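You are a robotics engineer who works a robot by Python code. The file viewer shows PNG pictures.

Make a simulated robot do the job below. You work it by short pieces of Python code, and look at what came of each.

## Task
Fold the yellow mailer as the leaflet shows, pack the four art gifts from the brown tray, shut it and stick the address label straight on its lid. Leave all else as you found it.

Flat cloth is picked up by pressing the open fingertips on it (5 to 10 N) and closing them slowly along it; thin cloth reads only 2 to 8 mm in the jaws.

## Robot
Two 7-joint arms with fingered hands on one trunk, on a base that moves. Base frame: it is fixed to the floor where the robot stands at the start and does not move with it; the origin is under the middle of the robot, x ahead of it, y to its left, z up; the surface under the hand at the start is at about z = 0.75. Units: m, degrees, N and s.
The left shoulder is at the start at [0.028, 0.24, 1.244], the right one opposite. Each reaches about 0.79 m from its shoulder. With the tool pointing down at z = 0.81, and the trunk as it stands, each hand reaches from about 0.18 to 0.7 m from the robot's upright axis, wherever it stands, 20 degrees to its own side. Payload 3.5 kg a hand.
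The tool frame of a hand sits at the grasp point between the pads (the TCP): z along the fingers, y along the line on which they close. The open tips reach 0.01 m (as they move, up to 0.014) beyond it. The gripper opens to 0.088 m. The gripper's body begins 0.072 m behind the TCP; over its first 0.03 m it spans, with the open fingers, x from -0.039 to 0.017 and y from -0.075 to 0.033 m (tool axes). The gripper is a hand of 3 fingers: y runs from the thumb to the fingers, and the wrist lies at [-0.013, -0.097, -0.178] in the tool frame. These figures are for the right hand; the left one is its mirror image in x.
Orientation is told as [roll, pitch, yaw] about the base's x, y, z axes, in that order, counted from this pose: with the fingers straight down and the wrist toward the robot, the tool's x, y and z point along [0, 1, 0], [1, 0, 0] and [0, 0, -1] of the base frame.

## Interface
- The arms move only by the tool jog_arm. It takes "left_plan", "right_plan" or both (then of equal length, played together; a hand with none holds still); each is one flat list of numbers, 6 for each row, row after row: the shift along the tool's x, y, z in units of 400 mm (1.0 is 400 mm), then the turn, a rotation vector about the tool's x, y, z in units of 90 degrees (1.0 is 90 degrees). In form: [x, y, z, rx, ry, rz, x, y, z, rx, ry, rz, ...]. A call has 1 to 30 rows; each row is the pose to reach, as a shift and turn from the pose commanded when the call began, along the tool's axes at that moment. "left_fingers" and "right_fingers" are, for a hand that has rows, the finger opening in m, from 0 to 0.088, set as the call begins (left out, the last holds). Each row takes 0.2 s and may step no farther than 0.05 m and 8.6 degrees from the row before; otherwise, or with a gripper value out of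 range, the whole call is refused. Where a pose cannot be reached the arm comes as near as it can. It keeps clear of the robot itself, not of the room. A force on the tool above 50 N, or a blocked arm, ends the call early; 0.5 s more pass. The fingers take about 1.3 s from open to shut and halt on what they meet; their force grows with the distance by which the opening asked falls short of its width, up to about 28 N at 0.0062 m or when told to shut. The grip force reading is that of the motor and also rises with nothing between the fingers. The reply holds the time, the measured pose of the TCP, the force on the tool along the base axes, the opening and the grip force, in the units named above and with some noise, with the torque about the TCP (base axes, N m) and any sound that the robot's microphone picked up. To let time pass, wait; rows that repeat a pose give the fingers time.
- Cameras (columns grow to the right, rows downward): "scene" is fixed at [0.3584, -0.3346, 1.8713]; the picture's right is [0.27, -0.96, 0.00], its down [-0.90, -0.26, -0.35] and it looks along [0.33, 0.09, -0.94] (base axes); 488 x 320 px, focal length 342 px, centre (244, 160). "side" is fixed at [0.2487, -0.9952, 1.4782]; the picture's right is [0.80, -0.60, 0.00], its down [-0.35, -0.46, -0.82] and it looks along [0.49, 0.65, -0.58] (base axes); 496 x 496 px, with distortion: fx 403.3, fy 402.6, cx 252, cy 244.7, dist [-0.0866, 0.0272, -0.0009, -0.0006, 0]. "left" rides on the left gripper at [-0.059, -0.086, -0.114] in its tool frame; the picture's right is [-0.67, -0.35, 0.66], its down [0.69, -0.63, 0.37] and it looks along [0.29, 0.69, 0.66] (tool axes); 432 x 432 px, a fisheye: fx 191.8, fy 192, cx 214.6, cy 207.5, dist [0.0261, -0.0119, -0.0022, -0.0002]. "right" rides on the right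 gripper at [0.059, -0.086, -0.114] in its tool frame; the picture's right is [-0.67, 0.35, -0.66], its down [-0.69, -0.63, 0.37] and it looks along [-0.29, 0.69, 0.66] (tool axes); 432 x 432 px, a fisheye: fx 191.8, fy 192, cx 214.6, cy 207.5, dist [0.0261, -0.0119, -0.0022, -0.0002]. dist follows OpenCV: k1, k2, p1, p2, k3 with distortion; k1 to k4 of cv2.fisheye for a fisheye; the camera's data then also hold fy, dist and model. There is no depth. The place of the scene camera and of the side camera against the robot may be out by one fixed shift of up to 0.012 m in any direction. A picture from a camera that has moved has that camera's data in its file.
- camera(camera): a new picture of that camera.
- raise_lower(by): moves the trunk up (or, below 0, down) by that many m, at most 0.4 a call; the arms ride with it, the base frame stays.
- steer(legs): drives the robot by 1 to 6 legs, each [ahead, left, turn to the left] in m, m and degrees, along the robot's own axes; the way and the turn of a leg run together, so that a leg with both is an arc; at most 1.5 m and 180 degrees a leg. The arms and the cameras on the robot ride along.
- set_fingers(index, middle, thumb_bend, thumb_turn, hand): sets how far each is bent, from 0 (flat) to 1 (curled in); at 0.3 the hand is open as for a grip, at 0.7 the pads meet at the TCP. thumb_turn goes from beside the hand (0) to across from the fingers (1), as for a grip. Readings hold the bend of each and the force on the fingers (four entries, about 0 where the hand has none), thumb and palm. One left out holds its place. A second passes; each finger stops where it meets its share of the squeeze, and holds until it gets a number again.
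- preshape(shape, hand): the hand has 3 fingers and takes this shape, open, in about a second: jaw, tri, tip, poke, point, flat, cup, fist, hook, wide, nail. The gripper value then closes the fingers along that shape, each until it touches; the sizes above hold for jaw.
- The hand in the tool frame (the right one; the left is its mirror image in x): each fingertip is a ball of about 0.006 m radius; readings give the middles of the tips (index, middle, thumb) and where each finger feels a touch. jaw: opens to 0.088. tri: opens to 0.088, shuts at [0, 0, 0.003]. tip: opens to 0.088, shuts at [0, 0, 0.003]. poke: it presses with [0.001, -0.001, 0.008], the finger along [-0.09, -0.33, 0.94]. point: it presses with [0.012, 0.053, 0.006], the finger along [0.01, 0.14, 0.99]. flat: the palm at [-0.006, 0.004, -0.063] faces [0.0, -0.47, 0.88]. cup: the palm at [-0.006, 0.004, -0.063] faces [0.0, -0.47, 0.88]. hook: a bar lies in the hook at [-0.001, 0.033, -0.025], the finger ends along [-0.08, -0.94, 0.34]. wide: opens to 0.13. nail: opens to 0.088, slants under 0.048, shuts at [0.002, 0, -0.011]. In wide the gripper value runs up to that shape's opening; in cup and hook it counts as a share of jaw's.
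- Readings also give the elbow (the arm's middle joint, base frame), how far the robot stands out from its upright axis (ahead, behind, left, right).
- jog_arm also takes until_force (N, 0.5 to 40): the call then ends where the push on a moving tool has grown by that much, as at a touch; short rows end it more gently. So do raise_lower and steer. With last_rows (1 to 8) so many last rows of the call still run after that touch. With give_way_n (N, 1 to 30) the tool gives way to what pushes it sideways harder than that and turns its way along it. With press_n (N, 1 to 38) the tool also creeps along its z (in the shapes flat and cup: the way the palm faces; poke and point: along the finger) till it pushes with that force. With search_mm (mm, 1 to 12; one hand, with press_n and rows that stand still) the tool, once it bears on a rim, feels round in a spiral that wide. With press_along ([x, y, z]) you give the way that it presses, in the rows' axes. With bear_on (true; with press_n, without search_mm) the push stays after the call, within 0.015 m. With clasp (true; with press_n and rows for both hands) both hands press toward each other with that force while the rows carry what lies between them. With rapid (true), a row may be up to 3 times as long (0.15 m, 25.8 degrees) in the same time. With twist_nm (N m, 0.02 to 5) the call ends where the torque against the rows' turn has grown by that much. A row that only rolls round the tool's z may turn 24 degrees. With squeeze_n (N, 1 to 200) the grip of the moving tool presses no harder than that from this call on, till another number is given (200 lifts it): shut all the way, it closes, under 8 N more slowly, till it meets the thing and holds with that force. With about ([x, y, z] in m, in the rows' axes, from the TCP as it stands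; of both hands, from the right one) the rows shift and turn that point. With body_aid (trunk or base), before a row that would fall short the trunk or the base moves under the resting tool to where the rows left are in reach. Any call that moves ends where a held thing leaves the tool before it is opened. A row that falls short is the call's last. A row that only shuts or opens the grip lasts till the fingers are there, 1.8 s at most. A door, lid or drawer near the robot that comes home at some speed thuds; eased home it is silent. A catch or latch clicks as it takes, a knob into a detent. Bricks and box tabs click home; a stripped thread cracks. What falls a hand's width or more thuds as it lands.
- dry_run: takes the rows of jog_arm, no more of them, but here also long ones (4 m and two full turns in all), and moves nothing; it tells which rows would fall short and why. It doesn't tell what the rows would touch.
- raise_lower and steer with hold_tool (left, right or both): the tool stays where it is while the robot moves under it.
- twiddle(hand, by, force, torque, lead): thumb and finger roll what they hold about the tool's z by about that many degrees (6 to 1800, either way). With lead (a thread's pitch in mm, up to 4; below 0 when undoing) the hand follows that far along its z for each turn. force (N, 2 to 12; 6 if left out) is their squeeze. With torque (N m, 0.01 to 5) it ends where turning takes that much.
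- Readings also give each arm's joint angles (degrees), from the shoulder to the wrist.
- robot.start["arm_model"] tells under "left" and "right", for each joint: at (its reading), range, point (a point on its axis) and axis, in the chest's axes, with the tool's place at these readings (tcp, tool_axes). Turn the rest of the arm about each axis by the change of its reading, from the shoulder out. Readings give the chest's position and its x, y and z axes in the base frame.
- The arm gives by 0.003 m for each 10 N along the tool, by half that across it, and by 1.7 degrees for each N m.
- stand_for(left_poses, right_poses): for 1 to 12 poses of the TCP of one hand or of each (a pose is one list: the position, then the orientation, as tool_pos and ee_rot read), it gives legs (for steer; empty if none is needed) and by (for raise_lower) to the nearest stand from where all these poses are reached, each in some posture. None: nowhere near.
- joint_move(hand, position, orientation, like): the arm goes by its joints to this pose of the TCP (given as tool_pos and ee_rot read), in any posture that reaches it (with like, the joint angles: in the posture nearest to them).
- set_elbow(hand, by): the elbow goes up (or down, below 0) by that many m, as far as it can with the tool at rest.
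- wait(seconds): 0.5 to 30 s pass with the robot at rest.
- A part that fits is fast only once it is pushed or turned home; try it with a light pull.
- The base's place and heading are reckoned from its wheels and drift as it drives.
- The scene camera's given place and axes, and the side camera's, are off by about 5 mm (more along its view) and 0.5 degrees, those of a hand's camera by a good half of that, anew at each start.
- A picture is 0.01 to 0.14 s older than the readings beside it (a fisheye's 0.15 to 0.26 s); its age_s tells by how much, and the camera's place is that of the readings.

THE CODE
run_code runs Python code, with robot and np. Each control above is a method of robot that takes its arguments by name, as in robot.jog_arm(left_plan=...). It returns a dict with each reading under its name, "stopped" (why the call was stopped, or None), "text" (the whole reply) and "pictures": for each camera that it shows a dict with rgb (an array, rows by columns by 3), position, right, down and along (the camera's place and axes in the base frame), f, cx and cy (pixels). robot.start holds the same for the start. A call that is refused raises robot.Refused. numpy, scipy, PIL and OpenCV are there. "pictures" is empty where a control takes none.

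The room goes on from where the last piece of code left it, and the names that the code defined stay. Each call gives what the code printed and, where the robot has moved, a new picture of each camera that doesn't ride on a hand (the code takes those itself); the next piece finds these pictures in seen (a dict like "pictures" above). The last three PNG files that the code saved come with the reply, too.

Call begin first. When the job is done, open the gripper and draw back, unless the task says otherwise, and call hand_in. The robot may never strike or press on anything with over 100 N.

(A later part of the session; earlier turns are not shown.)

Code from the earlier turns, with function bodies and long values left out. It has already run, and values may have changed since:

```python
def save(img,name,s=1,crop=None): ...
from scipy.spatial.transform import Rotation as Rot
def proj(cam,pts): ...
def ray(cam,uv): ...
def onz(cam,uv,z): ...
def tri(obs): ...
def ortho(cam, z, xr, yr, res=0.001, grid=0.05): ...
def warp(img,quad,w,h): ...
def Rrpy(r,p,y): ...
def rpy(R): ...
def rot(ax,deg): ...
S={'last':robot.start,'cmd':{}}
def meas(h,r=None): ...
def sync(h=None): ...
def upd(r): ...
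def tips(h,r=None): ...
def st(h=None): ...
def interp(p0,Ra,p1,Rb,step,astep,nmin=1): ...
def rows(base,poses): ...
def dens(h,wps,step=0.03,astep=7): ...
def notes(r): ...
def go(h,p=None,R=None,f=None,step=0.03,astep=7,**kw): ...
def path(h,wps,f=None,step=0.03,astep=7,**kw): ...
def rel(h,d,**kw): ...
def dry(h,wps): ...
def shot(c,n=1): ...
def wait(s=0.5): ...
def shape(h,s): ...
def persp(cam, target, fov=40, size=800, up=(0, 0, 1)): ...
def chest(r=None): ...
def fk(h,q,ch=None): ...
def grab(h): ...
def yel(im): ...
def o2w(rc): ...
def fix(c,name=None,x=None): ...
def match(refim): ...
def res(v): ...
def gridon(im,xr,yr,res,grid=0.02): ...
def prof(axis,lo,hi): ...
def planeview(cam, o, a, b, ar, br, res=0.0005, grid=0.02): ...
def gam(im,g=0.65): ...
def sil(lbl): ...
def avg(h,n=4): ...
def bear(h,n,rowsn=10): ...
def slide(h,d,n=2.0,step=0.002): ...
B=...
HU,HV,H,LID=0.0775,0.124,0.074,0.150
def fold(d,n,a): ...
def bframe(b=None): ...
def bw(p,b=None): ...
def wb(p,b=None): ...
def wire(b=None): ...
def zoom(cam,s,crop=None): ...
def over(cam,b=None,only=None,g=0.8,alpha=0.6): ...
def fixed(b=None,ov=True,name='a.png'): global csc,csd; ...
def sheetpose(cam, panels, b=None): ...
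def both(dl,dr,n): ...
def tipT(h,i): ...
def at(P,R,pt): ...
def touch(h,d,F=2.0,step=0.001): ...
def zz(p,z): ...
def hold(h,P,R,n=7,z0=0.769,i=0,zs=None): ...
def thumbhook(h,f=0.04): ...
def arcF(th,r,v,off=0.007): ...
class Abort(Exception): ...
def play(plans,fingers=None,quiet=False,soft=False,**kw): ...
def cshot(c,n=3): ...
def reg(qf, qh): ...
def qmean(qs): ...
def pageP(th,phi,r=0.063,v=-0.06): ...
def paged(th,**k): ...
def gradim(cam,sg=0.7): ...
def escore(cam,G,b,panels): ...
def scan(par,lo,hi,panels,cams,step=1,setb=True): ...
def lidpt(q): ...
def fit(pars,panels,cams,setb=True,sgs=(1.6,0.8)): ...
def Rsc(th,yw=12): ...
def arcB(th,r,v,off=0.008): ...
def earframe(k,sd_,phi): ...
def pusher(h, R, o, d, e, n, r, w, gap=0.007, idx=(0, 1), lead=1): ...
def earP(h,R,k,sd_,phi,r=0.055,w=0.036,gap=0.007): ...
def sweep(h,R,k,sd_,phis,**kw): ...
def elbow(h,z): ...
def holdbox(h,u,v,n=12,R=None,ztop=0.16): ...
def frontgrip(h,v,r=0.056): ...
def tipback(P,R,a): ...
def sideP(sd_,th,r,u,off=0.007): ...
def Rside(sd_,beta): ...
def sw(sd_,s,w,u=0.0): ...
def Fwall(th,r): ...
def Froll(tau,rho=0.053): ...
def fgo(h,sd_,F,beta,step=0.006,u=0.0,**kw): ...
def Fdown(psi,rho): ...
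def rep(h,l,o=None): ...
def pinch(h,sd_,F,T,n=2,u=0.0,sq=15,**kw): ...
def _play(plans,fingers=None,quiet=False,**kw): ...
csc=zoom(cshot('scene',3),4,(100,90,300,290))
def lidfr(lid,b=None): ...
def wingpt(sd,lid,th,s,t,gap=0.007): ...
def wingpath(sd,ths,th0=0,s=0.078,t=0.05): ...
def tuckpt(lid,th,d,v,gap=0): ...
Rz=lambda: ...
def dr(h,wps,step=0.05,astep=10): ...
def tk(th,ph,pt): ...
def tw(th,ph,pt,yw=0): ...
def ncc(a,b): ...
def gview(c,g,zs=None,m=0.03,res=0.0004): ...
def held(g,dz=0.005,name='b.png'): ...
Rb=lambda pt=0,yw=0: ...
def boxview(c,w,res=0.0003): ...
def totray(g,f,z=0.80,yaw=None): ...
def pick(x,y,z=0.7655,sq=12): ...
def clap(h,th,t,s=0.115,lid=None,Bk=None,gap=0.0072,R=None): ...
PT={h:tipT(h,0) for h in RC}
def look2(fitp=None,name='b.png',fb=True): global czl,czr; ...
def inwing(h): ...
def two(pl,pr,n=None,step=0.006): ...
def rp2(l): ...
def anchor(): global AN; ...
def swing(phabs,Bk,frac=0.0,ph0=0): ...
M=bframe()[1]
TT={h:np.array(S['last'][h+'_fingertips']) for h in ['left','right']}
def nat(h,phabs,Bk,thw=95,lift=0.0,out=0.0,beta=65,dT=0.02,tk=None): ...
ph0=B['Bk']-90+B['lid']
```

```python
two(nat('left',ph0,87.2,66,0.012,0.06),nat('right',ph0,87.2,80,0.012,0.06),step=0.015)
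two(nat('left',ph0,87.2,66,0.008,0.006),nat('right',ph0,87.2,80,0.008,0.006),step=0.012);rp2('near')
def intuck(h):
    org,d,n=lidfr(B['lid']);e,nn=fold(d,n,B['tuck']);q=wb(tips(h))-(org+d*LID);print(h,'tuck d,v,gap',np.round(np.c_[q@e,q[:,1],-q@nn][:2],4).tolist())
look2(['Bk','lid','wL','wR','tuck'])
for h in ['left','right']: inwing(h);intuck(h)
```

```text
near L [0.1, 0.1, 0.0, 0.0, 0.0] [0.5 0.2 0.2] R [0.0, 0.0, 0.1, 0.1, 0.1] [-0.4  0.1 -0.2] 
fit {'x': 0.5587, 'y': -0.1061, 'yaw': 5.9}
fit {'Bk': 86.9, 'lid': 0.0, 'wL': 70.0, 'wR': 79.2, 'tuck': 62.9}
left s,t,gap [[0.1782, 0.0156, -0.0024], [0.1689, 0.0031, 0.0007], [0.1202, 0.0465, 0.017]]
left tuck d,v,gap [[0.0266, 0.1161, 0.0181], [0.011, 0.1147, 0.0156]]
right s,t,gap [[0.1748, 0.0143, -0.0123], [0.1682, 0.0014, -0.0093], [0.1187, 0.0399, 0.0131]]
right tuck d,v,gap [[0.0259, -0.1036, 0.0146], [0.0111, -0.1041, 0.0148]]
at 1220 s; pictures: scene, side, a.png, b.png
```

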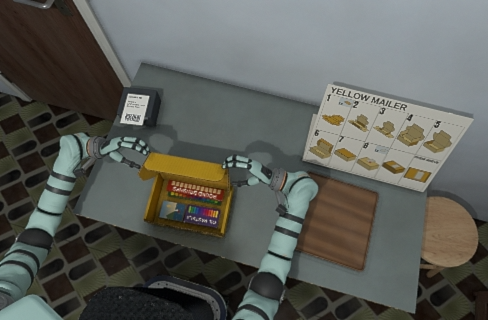

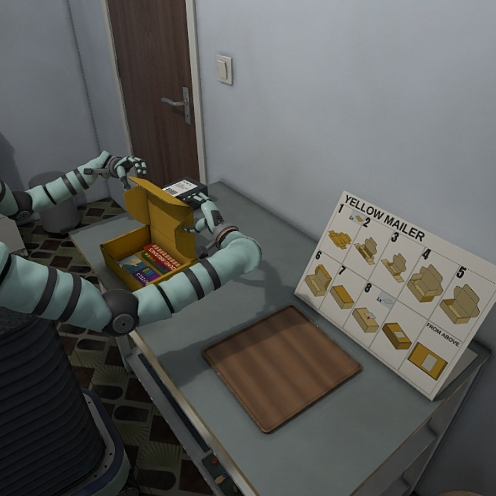

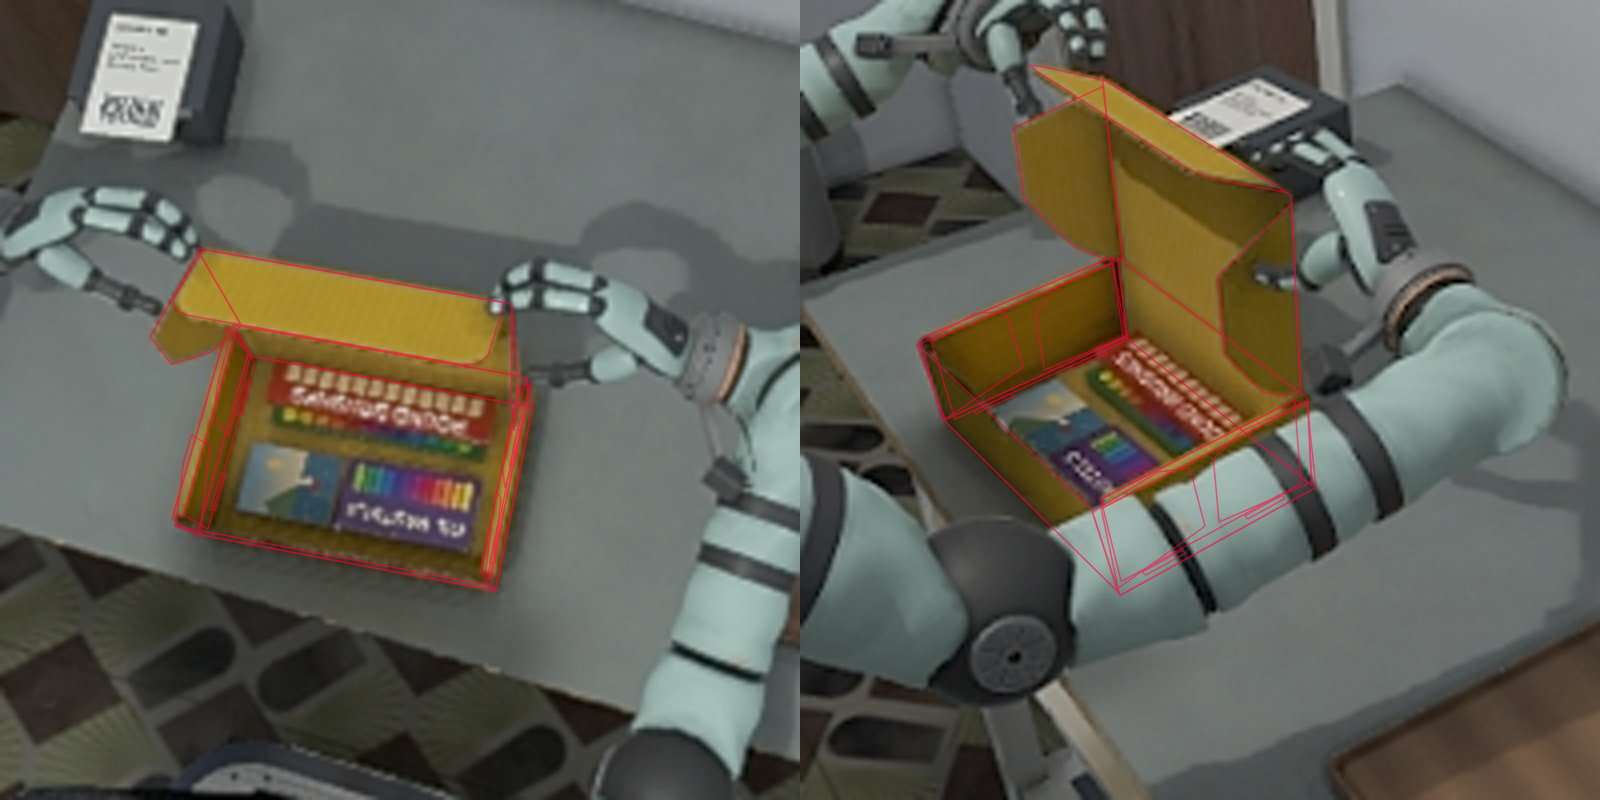

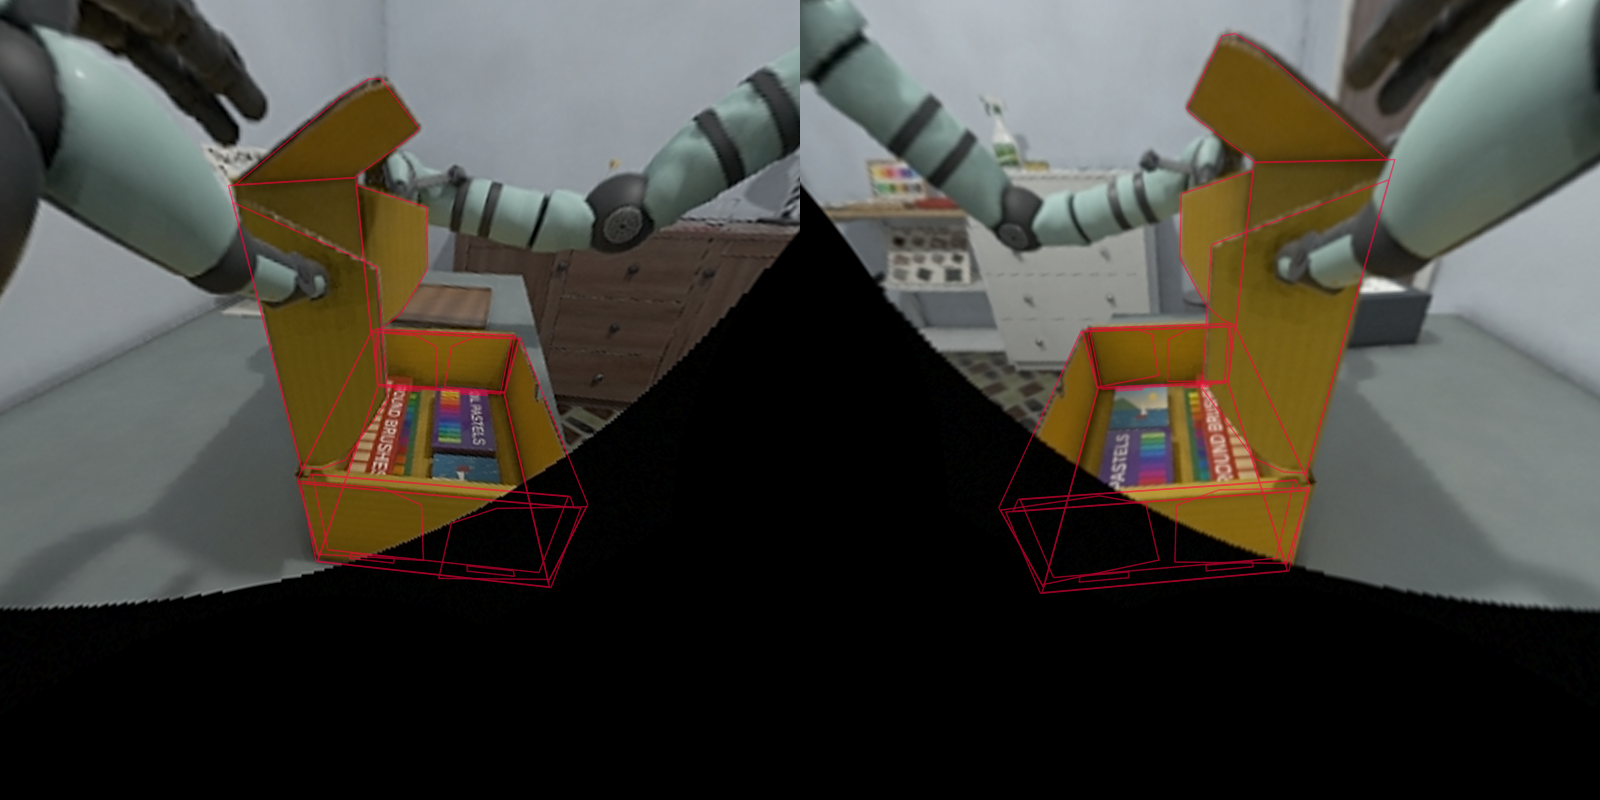

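```python
B.update(x=0.560,Bk=87,lid=0)
for thL,thR,lf in [(72,83,0.005),(80,87,0.003),(88,91,0.001),(95,94,0.0)]:
    two(nat('left',ph0,87.2,thL,lf),nat('right',ph0,87.2,thR,lf));rp2(thL)
for ph,Bk in [(0,88),(3,89),(7,90.5),(11,91.5),(15,92)]:
    two(nat('left',ph,Bk,95,-0.002),nat('right',ph,Bk,94,-0.002),step=0.004);rp2(ph)
B.update(Bk=92,lid=11,wL=93,wR=93)
fixed();scan('lid',-5,25,['lid','tuck'],[csc,csd])
look2(['Bk','lid','wL','wR','tuck'])
for h in ['left','right']: inwing(h);intuck(h)
```

```text
72 L [0.0, 0.0, 0.0, 0.0, 0.7] [-0.1  0.3 -0.4] R [0.1, 0.0, 0.0, 0.1, 0.6] [-1.  -0.2  0.2] 
80 L [0.1, 0.0, 0.0, 0.0, 1.0] [0.6 1.1 1. ] R [0.0, 0.1, 0.0, 0.0, 0.8] [-0.7 -0.2 -0.3] 
88 L [0.0, 0.1, 0.0, 0.0, 1.4] [-0.2  0.7 -0.2] R [0.1, 0.0, 0.0, 0.1, 0.4] [-0.3 -0.5  0.5] 
95 L [0.0, 0.1, 0.0, 0.0, 1.7] [-0.4  1.1  1.3] R [0.1, 0.3, 0.1, 0.0, 0.8] [ 0.1 -1.5  1.1] 
0 L [0.3, 0.9, 0.0, 0.0, 1.4] [0.4 1.9 2.1] R [0.3, 0.7, 0.0, 0.0, 0.9] [ 0.1 -1.3  1. ] 
3 L [1.1, 1.5, 0.0, 0.0, 1.5] [0.7 0.1 2.5] R [0.1, 0.8, 0.1, 0.0, 1.0] [ 0.1 -1.2  0.8] 
7 L [0.0, 0.8, 0.0, 0.0, 1.4] [0.1 1.7 1.6] R [0.6, 2.2, 0.0, 0.0, 0.8] [0.7 0.8 3.6] 
11 L [0.0, 0.1, 0.0, 0.1, 1.3] [-1.   1.1 -0.1] R [1.1, 3.3, 0.1, 0.0, 1.1] [ 0.6 -1.9  4.9] 
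15 L [0.0, 0.5, 0.1, 0.1, 1.1] [0.  1.3 1.3] R [0.8, 2.6, 0.0, 0.0, 0.8] [-0.4 -0.3  4.2] 
lid best 16.0 per cam [15.0, 16.0]
fit {'x': 0.5594, 'y': -0.1061, 'yaw': 6.0}
fit {'Bk': 91.0, 'lid': 16.3, 'wL': 92.3, 'wR': 96.5, 'tuck': 65.6}
left s,t,gap [[0.1674, 0.0158, -0.0233], [0.1605, 0.0035, -0.0225], [0.1119, 0.0406, 0.0074]]
left tuck d,v,gap [[0.0208, 0.0891, 0.0097], [0.0067, 0.0904, 0.0085]]
right s,t,gap [[0.1663, 0.0191, -0.0227], [0.1599, 0.0059, -0.0236], [0.1172, 0.0377, 0.0066]]
right tuck d,v,gap [[0.0217, -0.0883, 0.008], [0.0069, -0.0889, 0.0077]]
at 1228 s; pictures: scene, side, a.png, b.png
```

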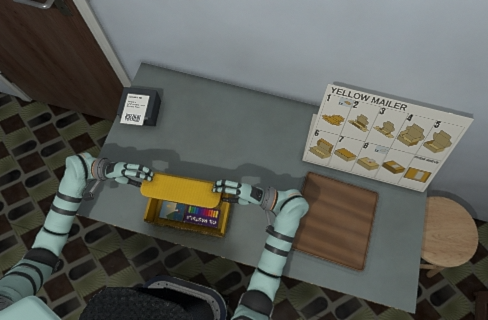

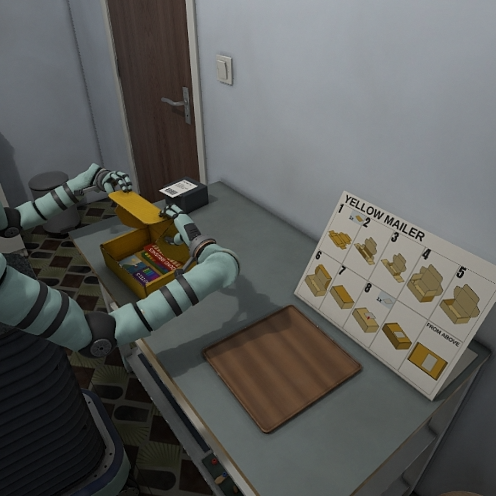

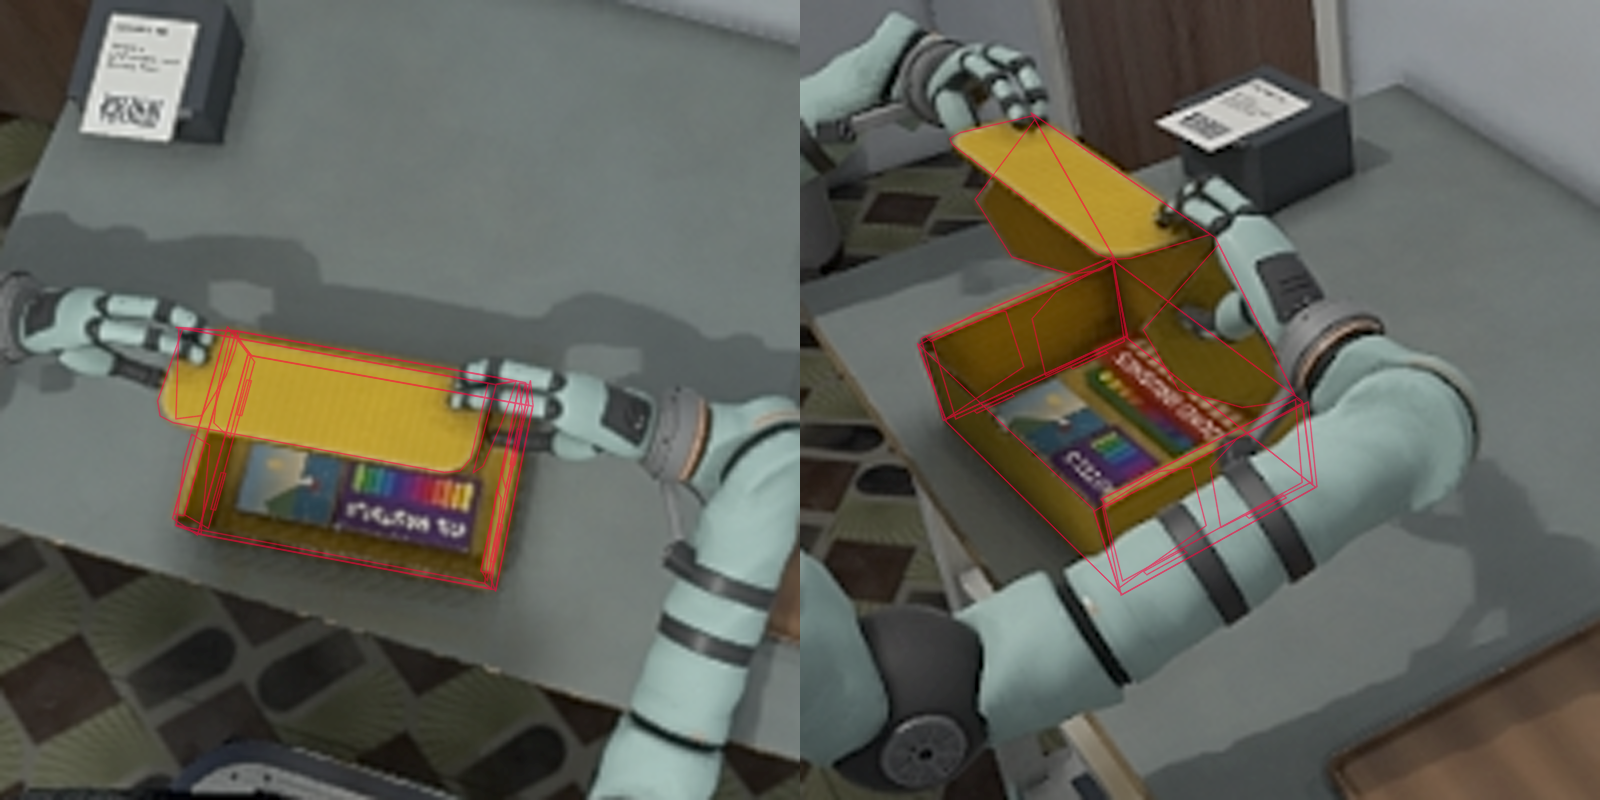

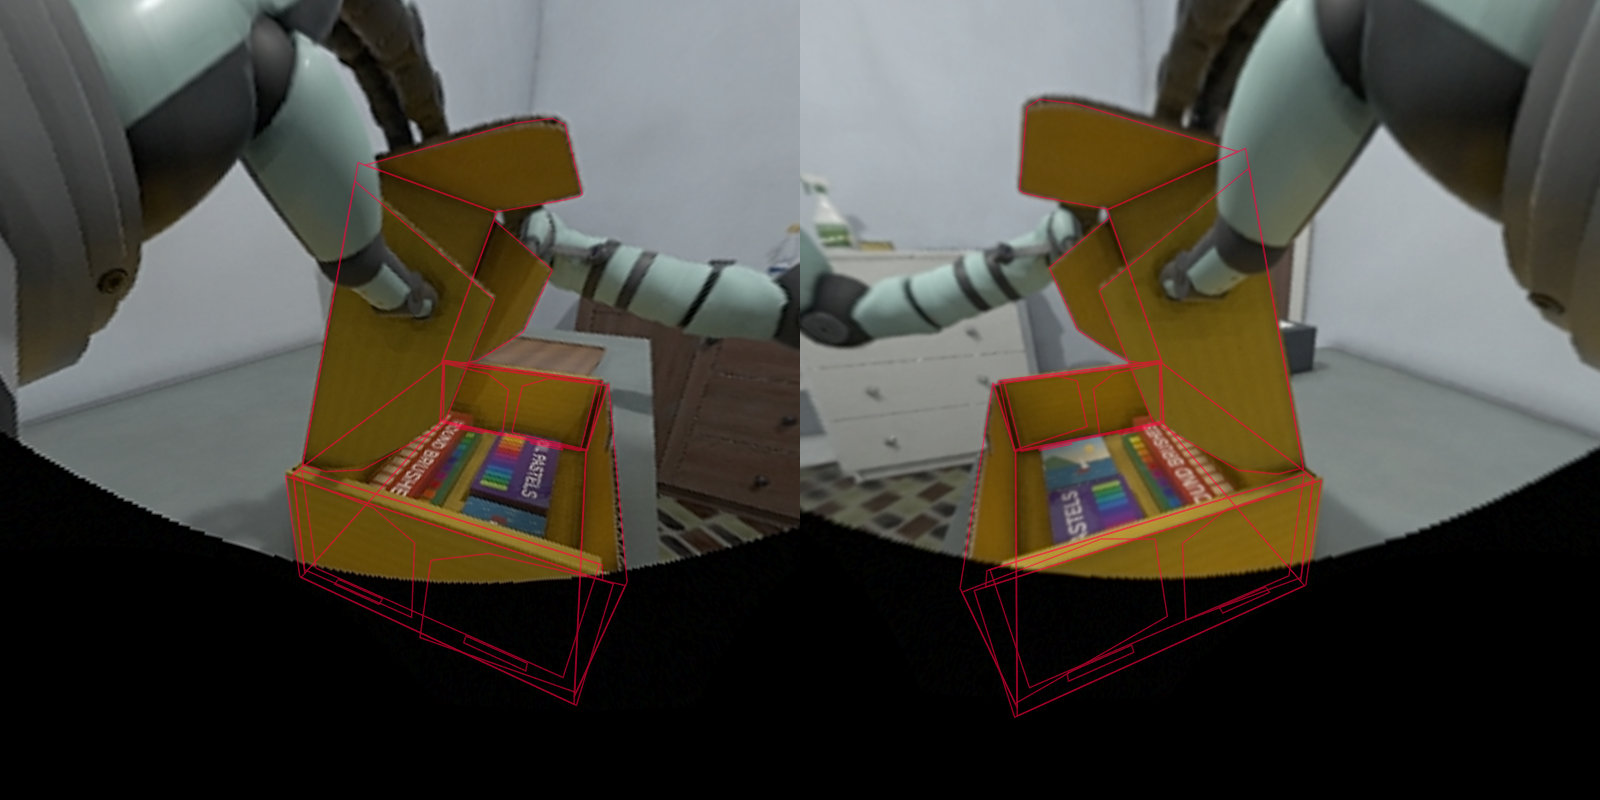

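```python
B.update(tuck=65)
for ph in [19,23,27,31,35]:
    two(nat('left',ph,91.5,97.5,-0.0012),nat('right',ph,91.5,94,-0.0005),step=0.004);rp2(ph)
B.update(Bk=91,lid=35)
fixed();scan('lid',20,45,['lid','tuck'],[csc,csd])
look2(['Bk','lid','wL','wR','tuck'])
for h in ['left','right']: inwing(h);intuck(h)
```

```text
19 L [0.3, 1.1, 0.0, 0.1, 1.6] [-0.3  3.   0.7] R [0.7, 2.0, 0.0, 0.1, 0.8] [-0.2  0.   2.7] 
23 L [0.0, 1.1, 0.0, 0.0, 1.5] [-0.6  0.8  0.6] R [0.6, 2.0, 0.0, 0.1, 1.0] [-0.3 -1.5  2.6] 
27 L [0.2, 1.8, 0.1, 0.1, 1.3] [-0.7  1.3  1.9] R [0.6, 1.8, 0.0, 0.0, 1.2] [ 0.1 -1.6  2.5] 
31 L [0.1, 0.9, 0.0, 0.1, 1.6] [-1.5  1.7 -0.1] R [0.8, 2.0, 0.1, 0.1, 0.8] [ 0.8 -0.4  3. ] 
35 L [0.2, 1.0, 0.0, 0.0, 1.3] [-0.5  1.7  0.8] R [0.5, 1.9, 0.1, 0.1, 1.1] [-1.5 -0.3  3.5] 
lid best 36.0 per cam [36.0, 36.0]
fit {'x': 0.56, 'y': -0.107, 'yaw': 5.7}
fit {'Bk': 92.4, 'lid': 34.0, 'wL': 94.6, 'wR': 98.6, 'tuck': 66.3}
left s,t,gap [[0.1681, 0.0204, -0.0257], [0.1614, 0.0071, -0.0271], [0.1109, 0.0393, 0.0065]]
left tuck d,v,gap [[0.024, 0.0858, 0.0092], [0.0091, 0.0854, 0.0085]]
right s,t,gap [[0.1658, 0.0209, -0.0231], [0.1601, 0.0074, -0.0246], [0.1152, 0.0355, 0.0064]]
right tuck d,v,gap [[0.0221, -0.0871, 0.0076], [0.0074, -0.0876, 0.0078]]
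at 1234 s; pictures: scene, side, a.png, b.png
```

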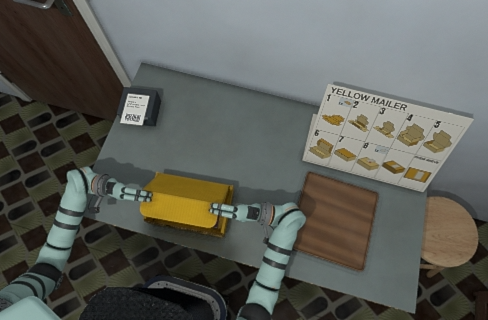

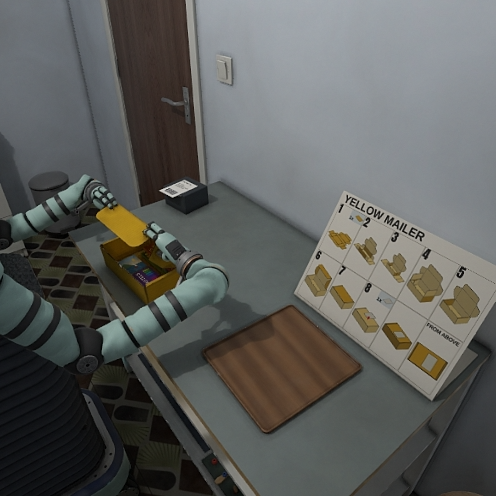

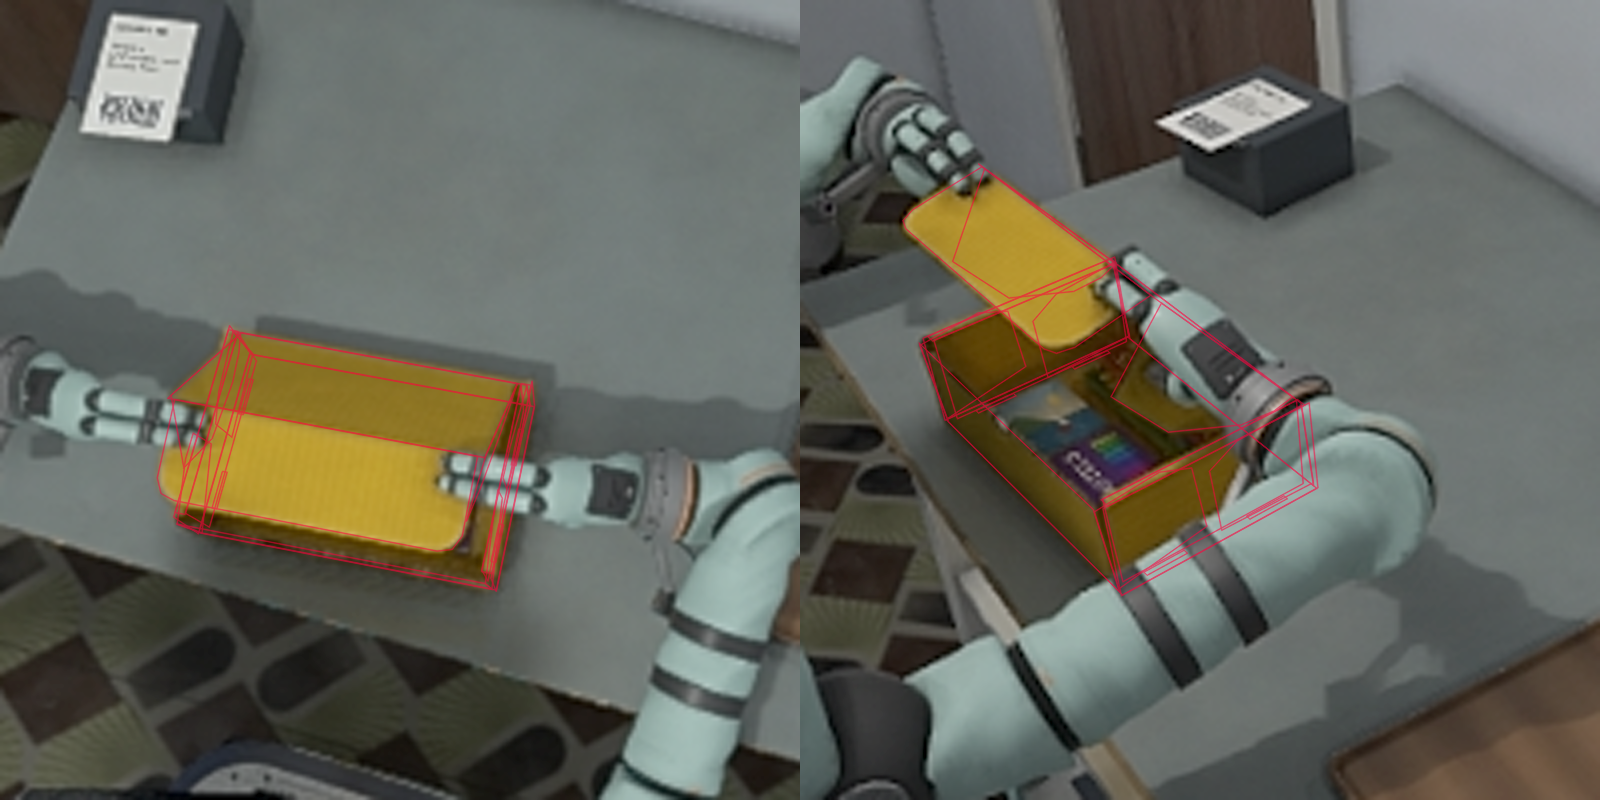

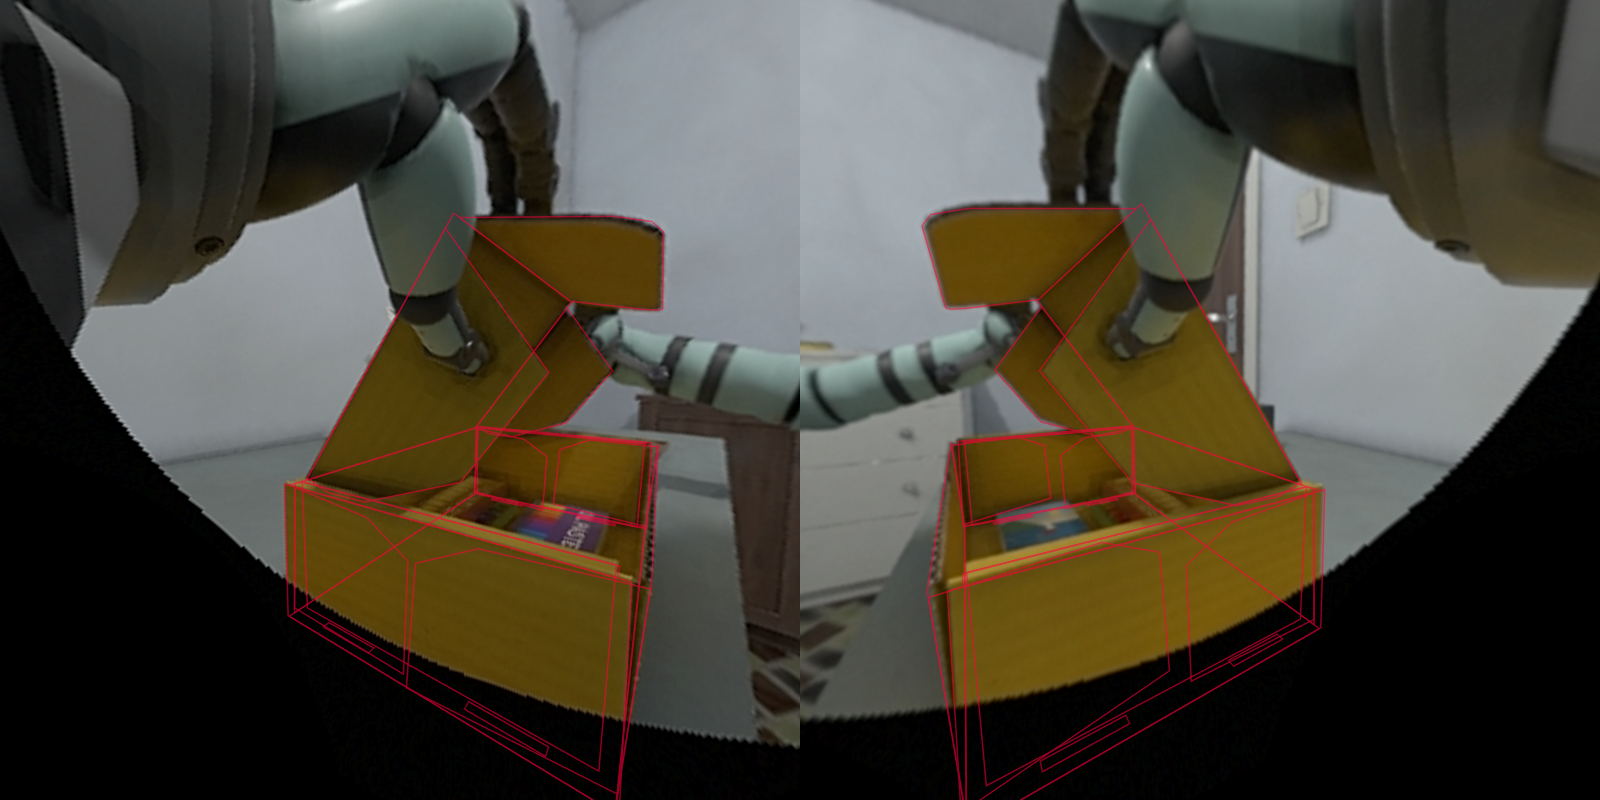

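```python
for ph,thL,thR in [(39,97,93),(43,96,92),(47,95,92),(51,94,91),(54,93,90)]:
    two(nat('left',ph,91.5,thL,-0.0012),nat('right',ph,91.5,thR,-0.0005),step=0.004);rp2(ph)
B.update(Bk=91.5,lid=53,wL=92,wR=94)
fixed();scan('lid',40,65,['lid','tuck'],[csc,csd])
look2(['Bk','lid','wL','wR','tuck'])
for h in ['left','right']: inwing(h);intuck(h)
st()
```

```text
39 L [0.2, 0.9, 0.0, 0.1, 1.5] [-0.8  1.2  0.4] R [1.0, 1.8, 0.1, 0.0, 0.7] [-0.8  0.9  1.7] 
43 L [0.5, 0.9, 0.0, 0.0, 1.0] [-0.1  0.5  0.7] R [0.6, 1.8, 0.0, 0.0, 0.7] [-0.5  1.3  2.4] 
47 L [0.5, 0.8, 0.1, 0.0, 1.1] [-1.1  0.5  1.5] R [0.7, 1.7, 0.0, 0.0, 0.6] [-0.5  0.2  2.1] 
51 L [0.0, 0.6, 0.0, 0.0, 1.0] [ 0.1  0.3 -0.6] R [0.6, 1.7, 0.0, 0.1, 1.0] [-0.3 -0.1  1.6] 
54 L [0.0, 0.7, 0.0, 0.0, 1.5] [-0.2  1.9  1.2] R [0.5, 1.7, 0.0, 0.0, 0.7] [-1.4 -0.4  2.3] 
lid best 54.0 per cam [55.0, 54.0]
fit {'x': 0.5621, 'y': -0.1061, 'yaw': 5.7}
fit {'Bk': 92.5, 'lid': 53.1, 'wL': 96.4, 'wR': 90.8, 'tuck': 67.2}
left s,t,gap [[0.1672, 0.0205, -0.0227], [0.1592, 0.0072, -0.0243], [0.1101, 0.0384, 0.0081]]
left tuck d,v,gap [[0.0231, 0.0882, 0.009], [0.0076, 0.0881, 0.0068]]
right s,t,gap [[0.1646, 0.0185, -0.0198], [0.1594, 0.0047, -0.0197], [0.114, 0.0362, 0.0079]]
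right tuck d,v,gap [[0.0225, -0.0929, 0.0064], [0.0077, -0.0933, 0.0069]]
L p [0.4972, -0.0066, 0.8826] rot [53.8, -51.6, -131.3] F [-0.4, 1.9, 1.2] w 0.0561 ff [0.0, 0.7, 0.0, 0.0, 1.5, 0.0] q [14, 12, 5, 97, 144, -106, -75]
R p [0.5191, -0.2202, 0.884] rot [-53.8, -51.6, 142.7] F [-1.4, -0.5, 2.3] w 0.0489 ff [0.5, 1.7, 0.0, 0.0, 0.7, 0.0] q [26, 13, 8, 81, 159, -128, -63]
at 1239 s; pictures: scene, side, a.png, b.png
```

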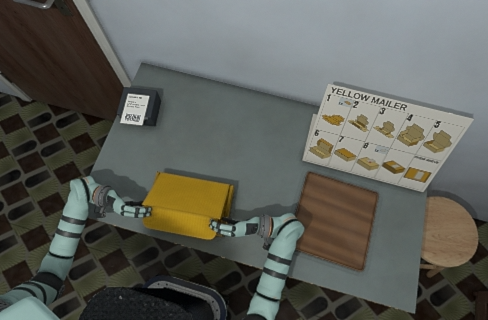

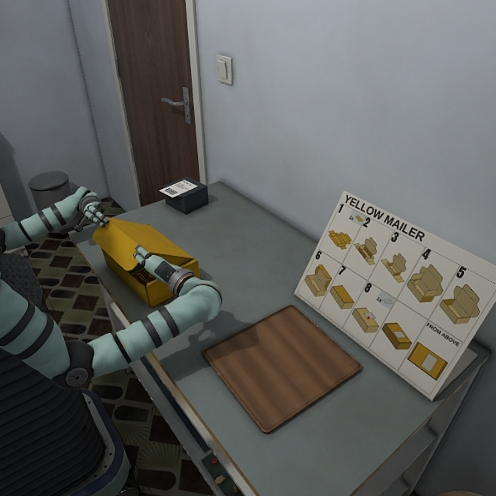

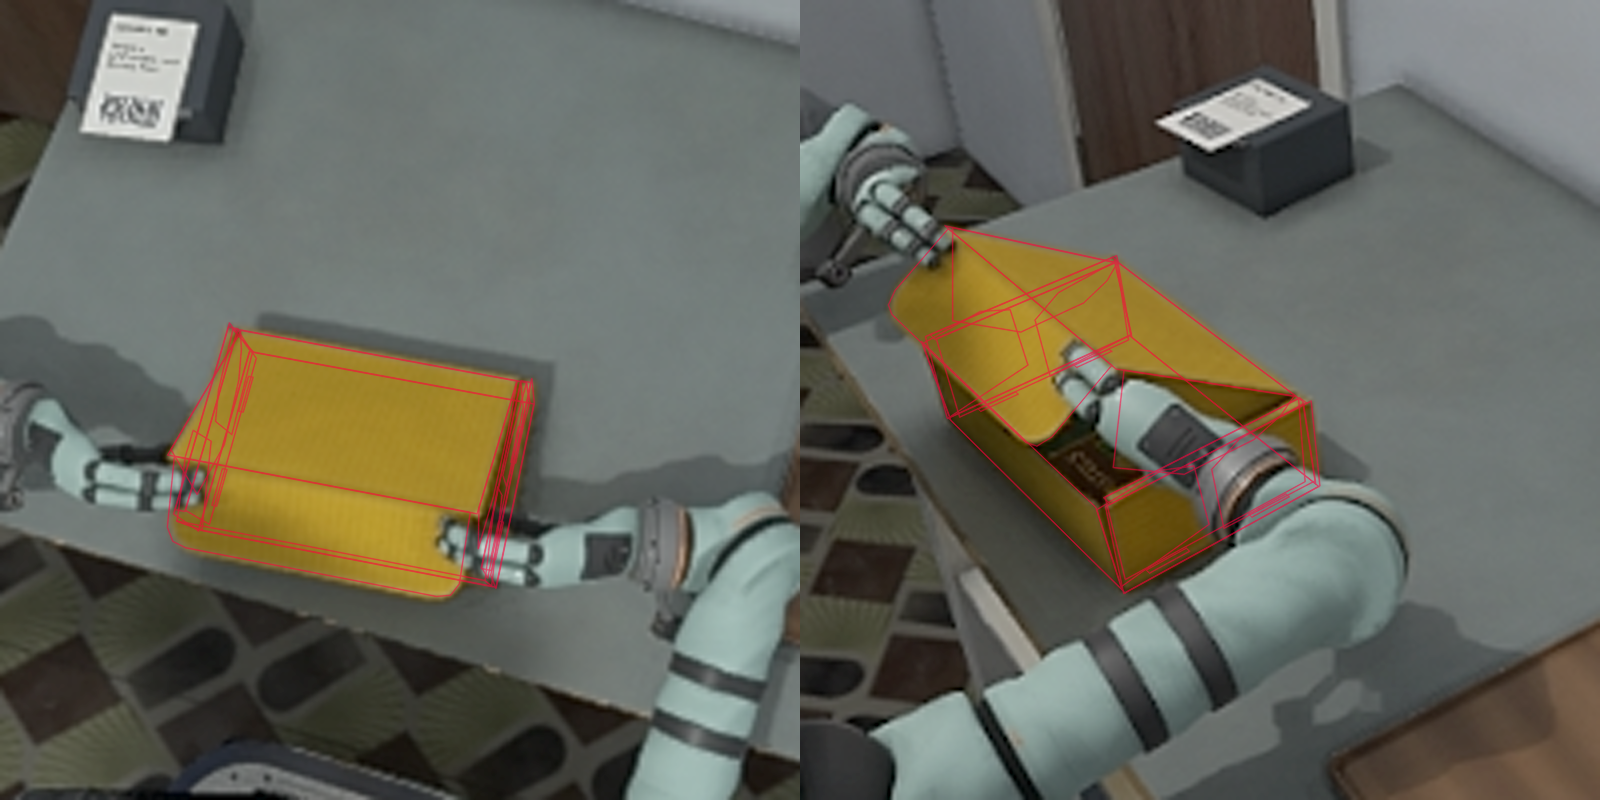

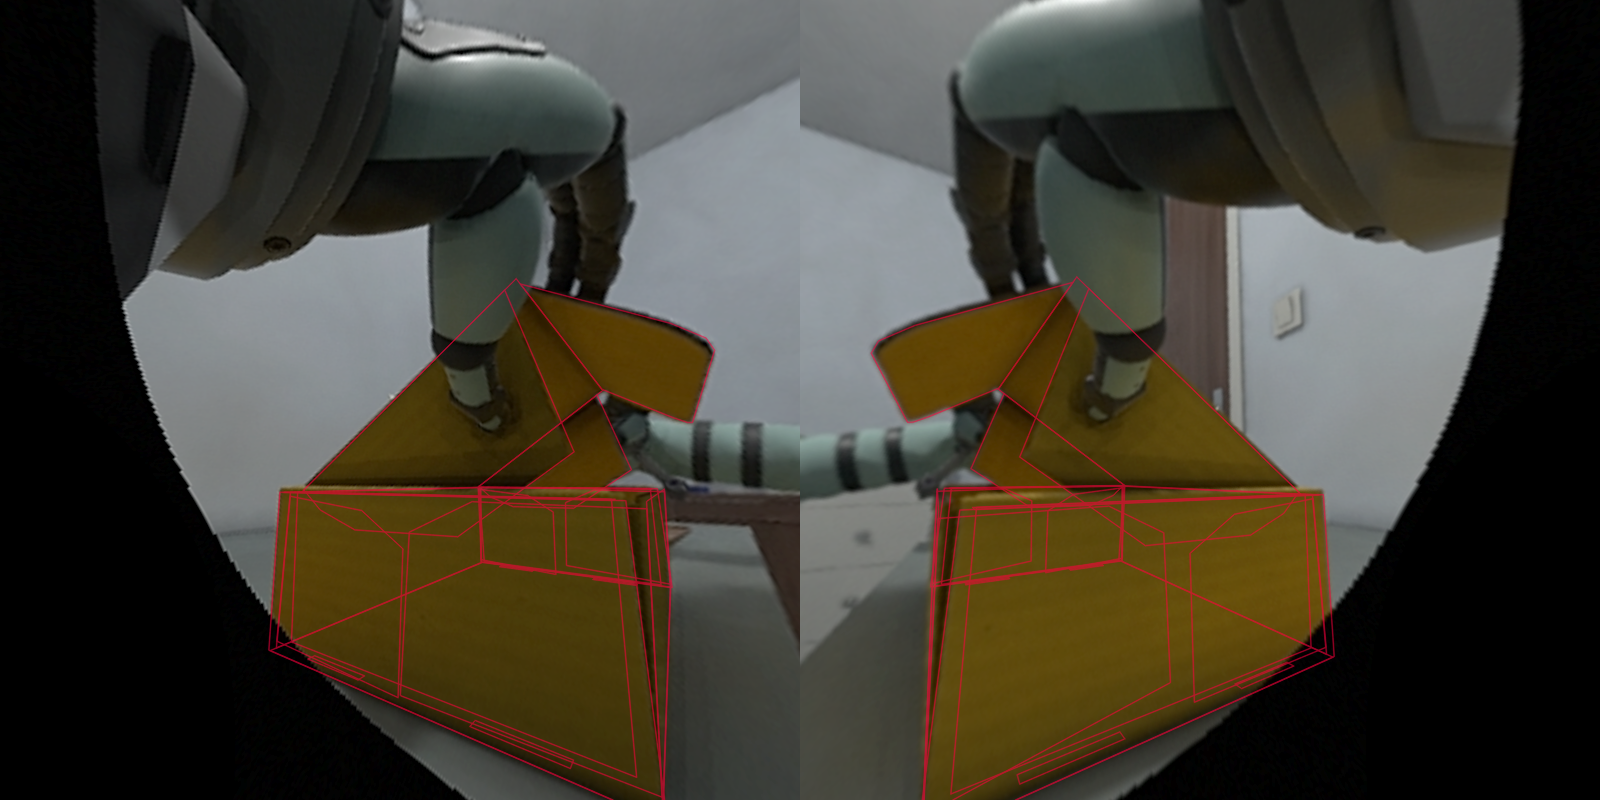

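```python
pL0,RL0=S['cmd']['left'];M=bframe()[1]
go('left',pL0+M[:,1]*0.008+RL0[:,1]*0.004,step=0.003);rp2('a')
go('left',pL0+M[:,1]*0.05+np.array([0,0,0.015]),step=0.012);rp2('b')
go('left',f=0.064);wait(0.6)
TL=np.array(S['last']['left_fingertips']);print(TL)
def tuckgrip(phabs,th,Bk=91,d=0.045,lift=0.0,v=0.0,gT=0.0075,gF=0.0075):
    b=dict(B,Bk=Bk);org,dd,n=lidfr(phabs-(Bk-90),b);C=org+dd*LID;e,nn=fold(dd,n,th)
    Th=C+e*d-nn*gT;fm=TL[:2].mean(0);dv=fm-TL[2];L=np.hypot(dv[1],dv[2])
    q=C-n*gF-Th;a=q@dd;k=a+np.sqrt(a*a-q@q+L*L);F=C-n*gF-dd*k
    w=F-Th;pt=-(np.degrees(np.arctan2(w[2],w[0]))-np.degrees(np.arctan2(-dv[2],dv[1])))
    R=Rrpy(0,pt,B['yaw']);Th[1]=v;tuckgrip.info=(round(k,4),round(pt,1))
    return (at(bw(Th),R,TL[2])-R[:,2]*lift,R)
for a in [(55.5,67),(57,85),(60,102),(68,102)]:
    p,R=tuckgrip(*a);print(a,tuckgrip.info,np.round(wb(p),4),np.round(wb(p+R@TL[0]),4),np.round(wb(p+R@TL[2]),4))
wps=[(bw([-0.02,0.19,0.20]),Rrpy(0,-30,-55)),(bw([-0.02,0.10,0.22]),Rrpy(0,-10,-15)),tuckgrip(55.5,67,92.5,lift=0.05),tuckgrip(55.5,67,92.5,lift=0.012)]
dr('left',wps+[tuckgrip(57,85),tuckgrip(60,102),tuckgrip(68,102)])
```

```text
a L [0.1, 0.1, 0.1, 0.0, 0.0] [-0.  -0.2 -0.1] R [0.5, 1.6, 0.0, 0.1, 0.7] [-0.6  0.1  2.6] 
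b L [0.0, 0.0, 0.1, 0.0, 0.0] [-0.7 -0.5  0.5] R [0.4, 1.6, 0.0, 0.0, 0.9] [-0.2  0.2  2. ] 
[[-0.0049  0.0379  0.003 ]
 [ 0.0099  0.0383  0.0024]
 [ 0.0002 -0.0391  0.0021]]
(55.5, 67) (np.float64(0.0375), np.float64(-2.5)) [-0.0504 -0.0002  0.1449] [-0.0124 -0.0051  0.1436] [-0.0894  0.      0.1411]
(57, 85) (np.float64(0.046), np.float64(-9.5)) [-0.045  -0.0002  0.1333] [-0.0071 -0.0051  0.1366] [-0.0832  0.      0.1248]
(60, 102) (np.float64(0.0581), np.float64(-13.9)) [-0.0373 -0.0002  0.1199] [ 0.0002 -0.0051  0.1261] [-0.0747  0.      0.1085]
(68, 102) (np.float64(0.0581), np.float64(-21.9)) [-0.0426 -0.0002  0.1037] [-0.0063 -0.0051  0.115 ] [-0.0781 -0.      0.0872]
18 every row is in reach
at 1243 s; pictures: scene, side
```

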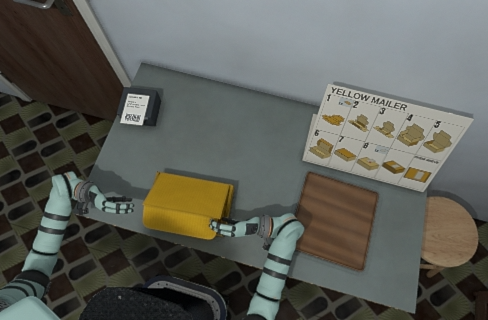

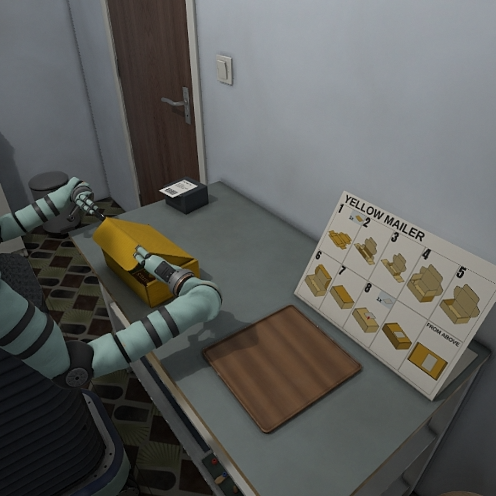

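```python
path('left',wps[:2]);path('left',wps[2:],step=0.015);rp2('near')
look2(['Bk','lid','tuck'])
def ontuck():
    org,d,n=lidfr(B['lid']);C=org+d*LID;e,nn=fold(d,n,B['tuck']);q=wb(tips('left'))-C
    print('fingers behind,gap',np.round(np.c_[-q[:2]@d,-q[:2]@n],4).tolist(),'thumb d,gap',round(q[2]@e,4),round(-q[2]@nn,4),'tip',np.round(C+e*0.068,4),'thumb',np.round(q[2]+C,4))
ontuck();st()
```

```text
near L [0.1, 0.1, 0.0, 0.0, 0.0] [-0.  -0.3  0.9] R [0.2, 1.3, 0.1, 0.0, 0.7] [-0.6 -0.1  1.9] 
fit {'x': 0.5611, 'y': -0.1072, 'yaw': 6.3}
fit {'Bk': 91.7, 'lid': 53.8, 'tuck': 67.1}
fingers behind,gap [[0.0298, 0.0157], [0.0299, 0.0166]] thumb d,gap 0.0399 0.0183 tip [-0.1056  0.      0.1223] thumb [-0.0917  0.0023  0.1528]
L p [0.5085, -0.1115, 0.908] rot [0.4, -2.3, 5.4] F [0.0, -0.3, 0.9] w 0.0617 ff [0.1, 0.1, 0.0, 0.0, 0.0, 0.0] q [76, 27, -70, 120, 89, -141, 156]
R p [0.5188, -0.2205, 0.8839] rot [-53.7, -51.5, 142.5] F [-0.6, -0.2, 1.9] w 0.0481 ff [0.2, 1.3, 0.1, 0.0, 0.7, 0.0] q [25, 13, 8, 82, 159, -128, -63]
at 1250 s; pictures: scene, side, a.png, b.png
```

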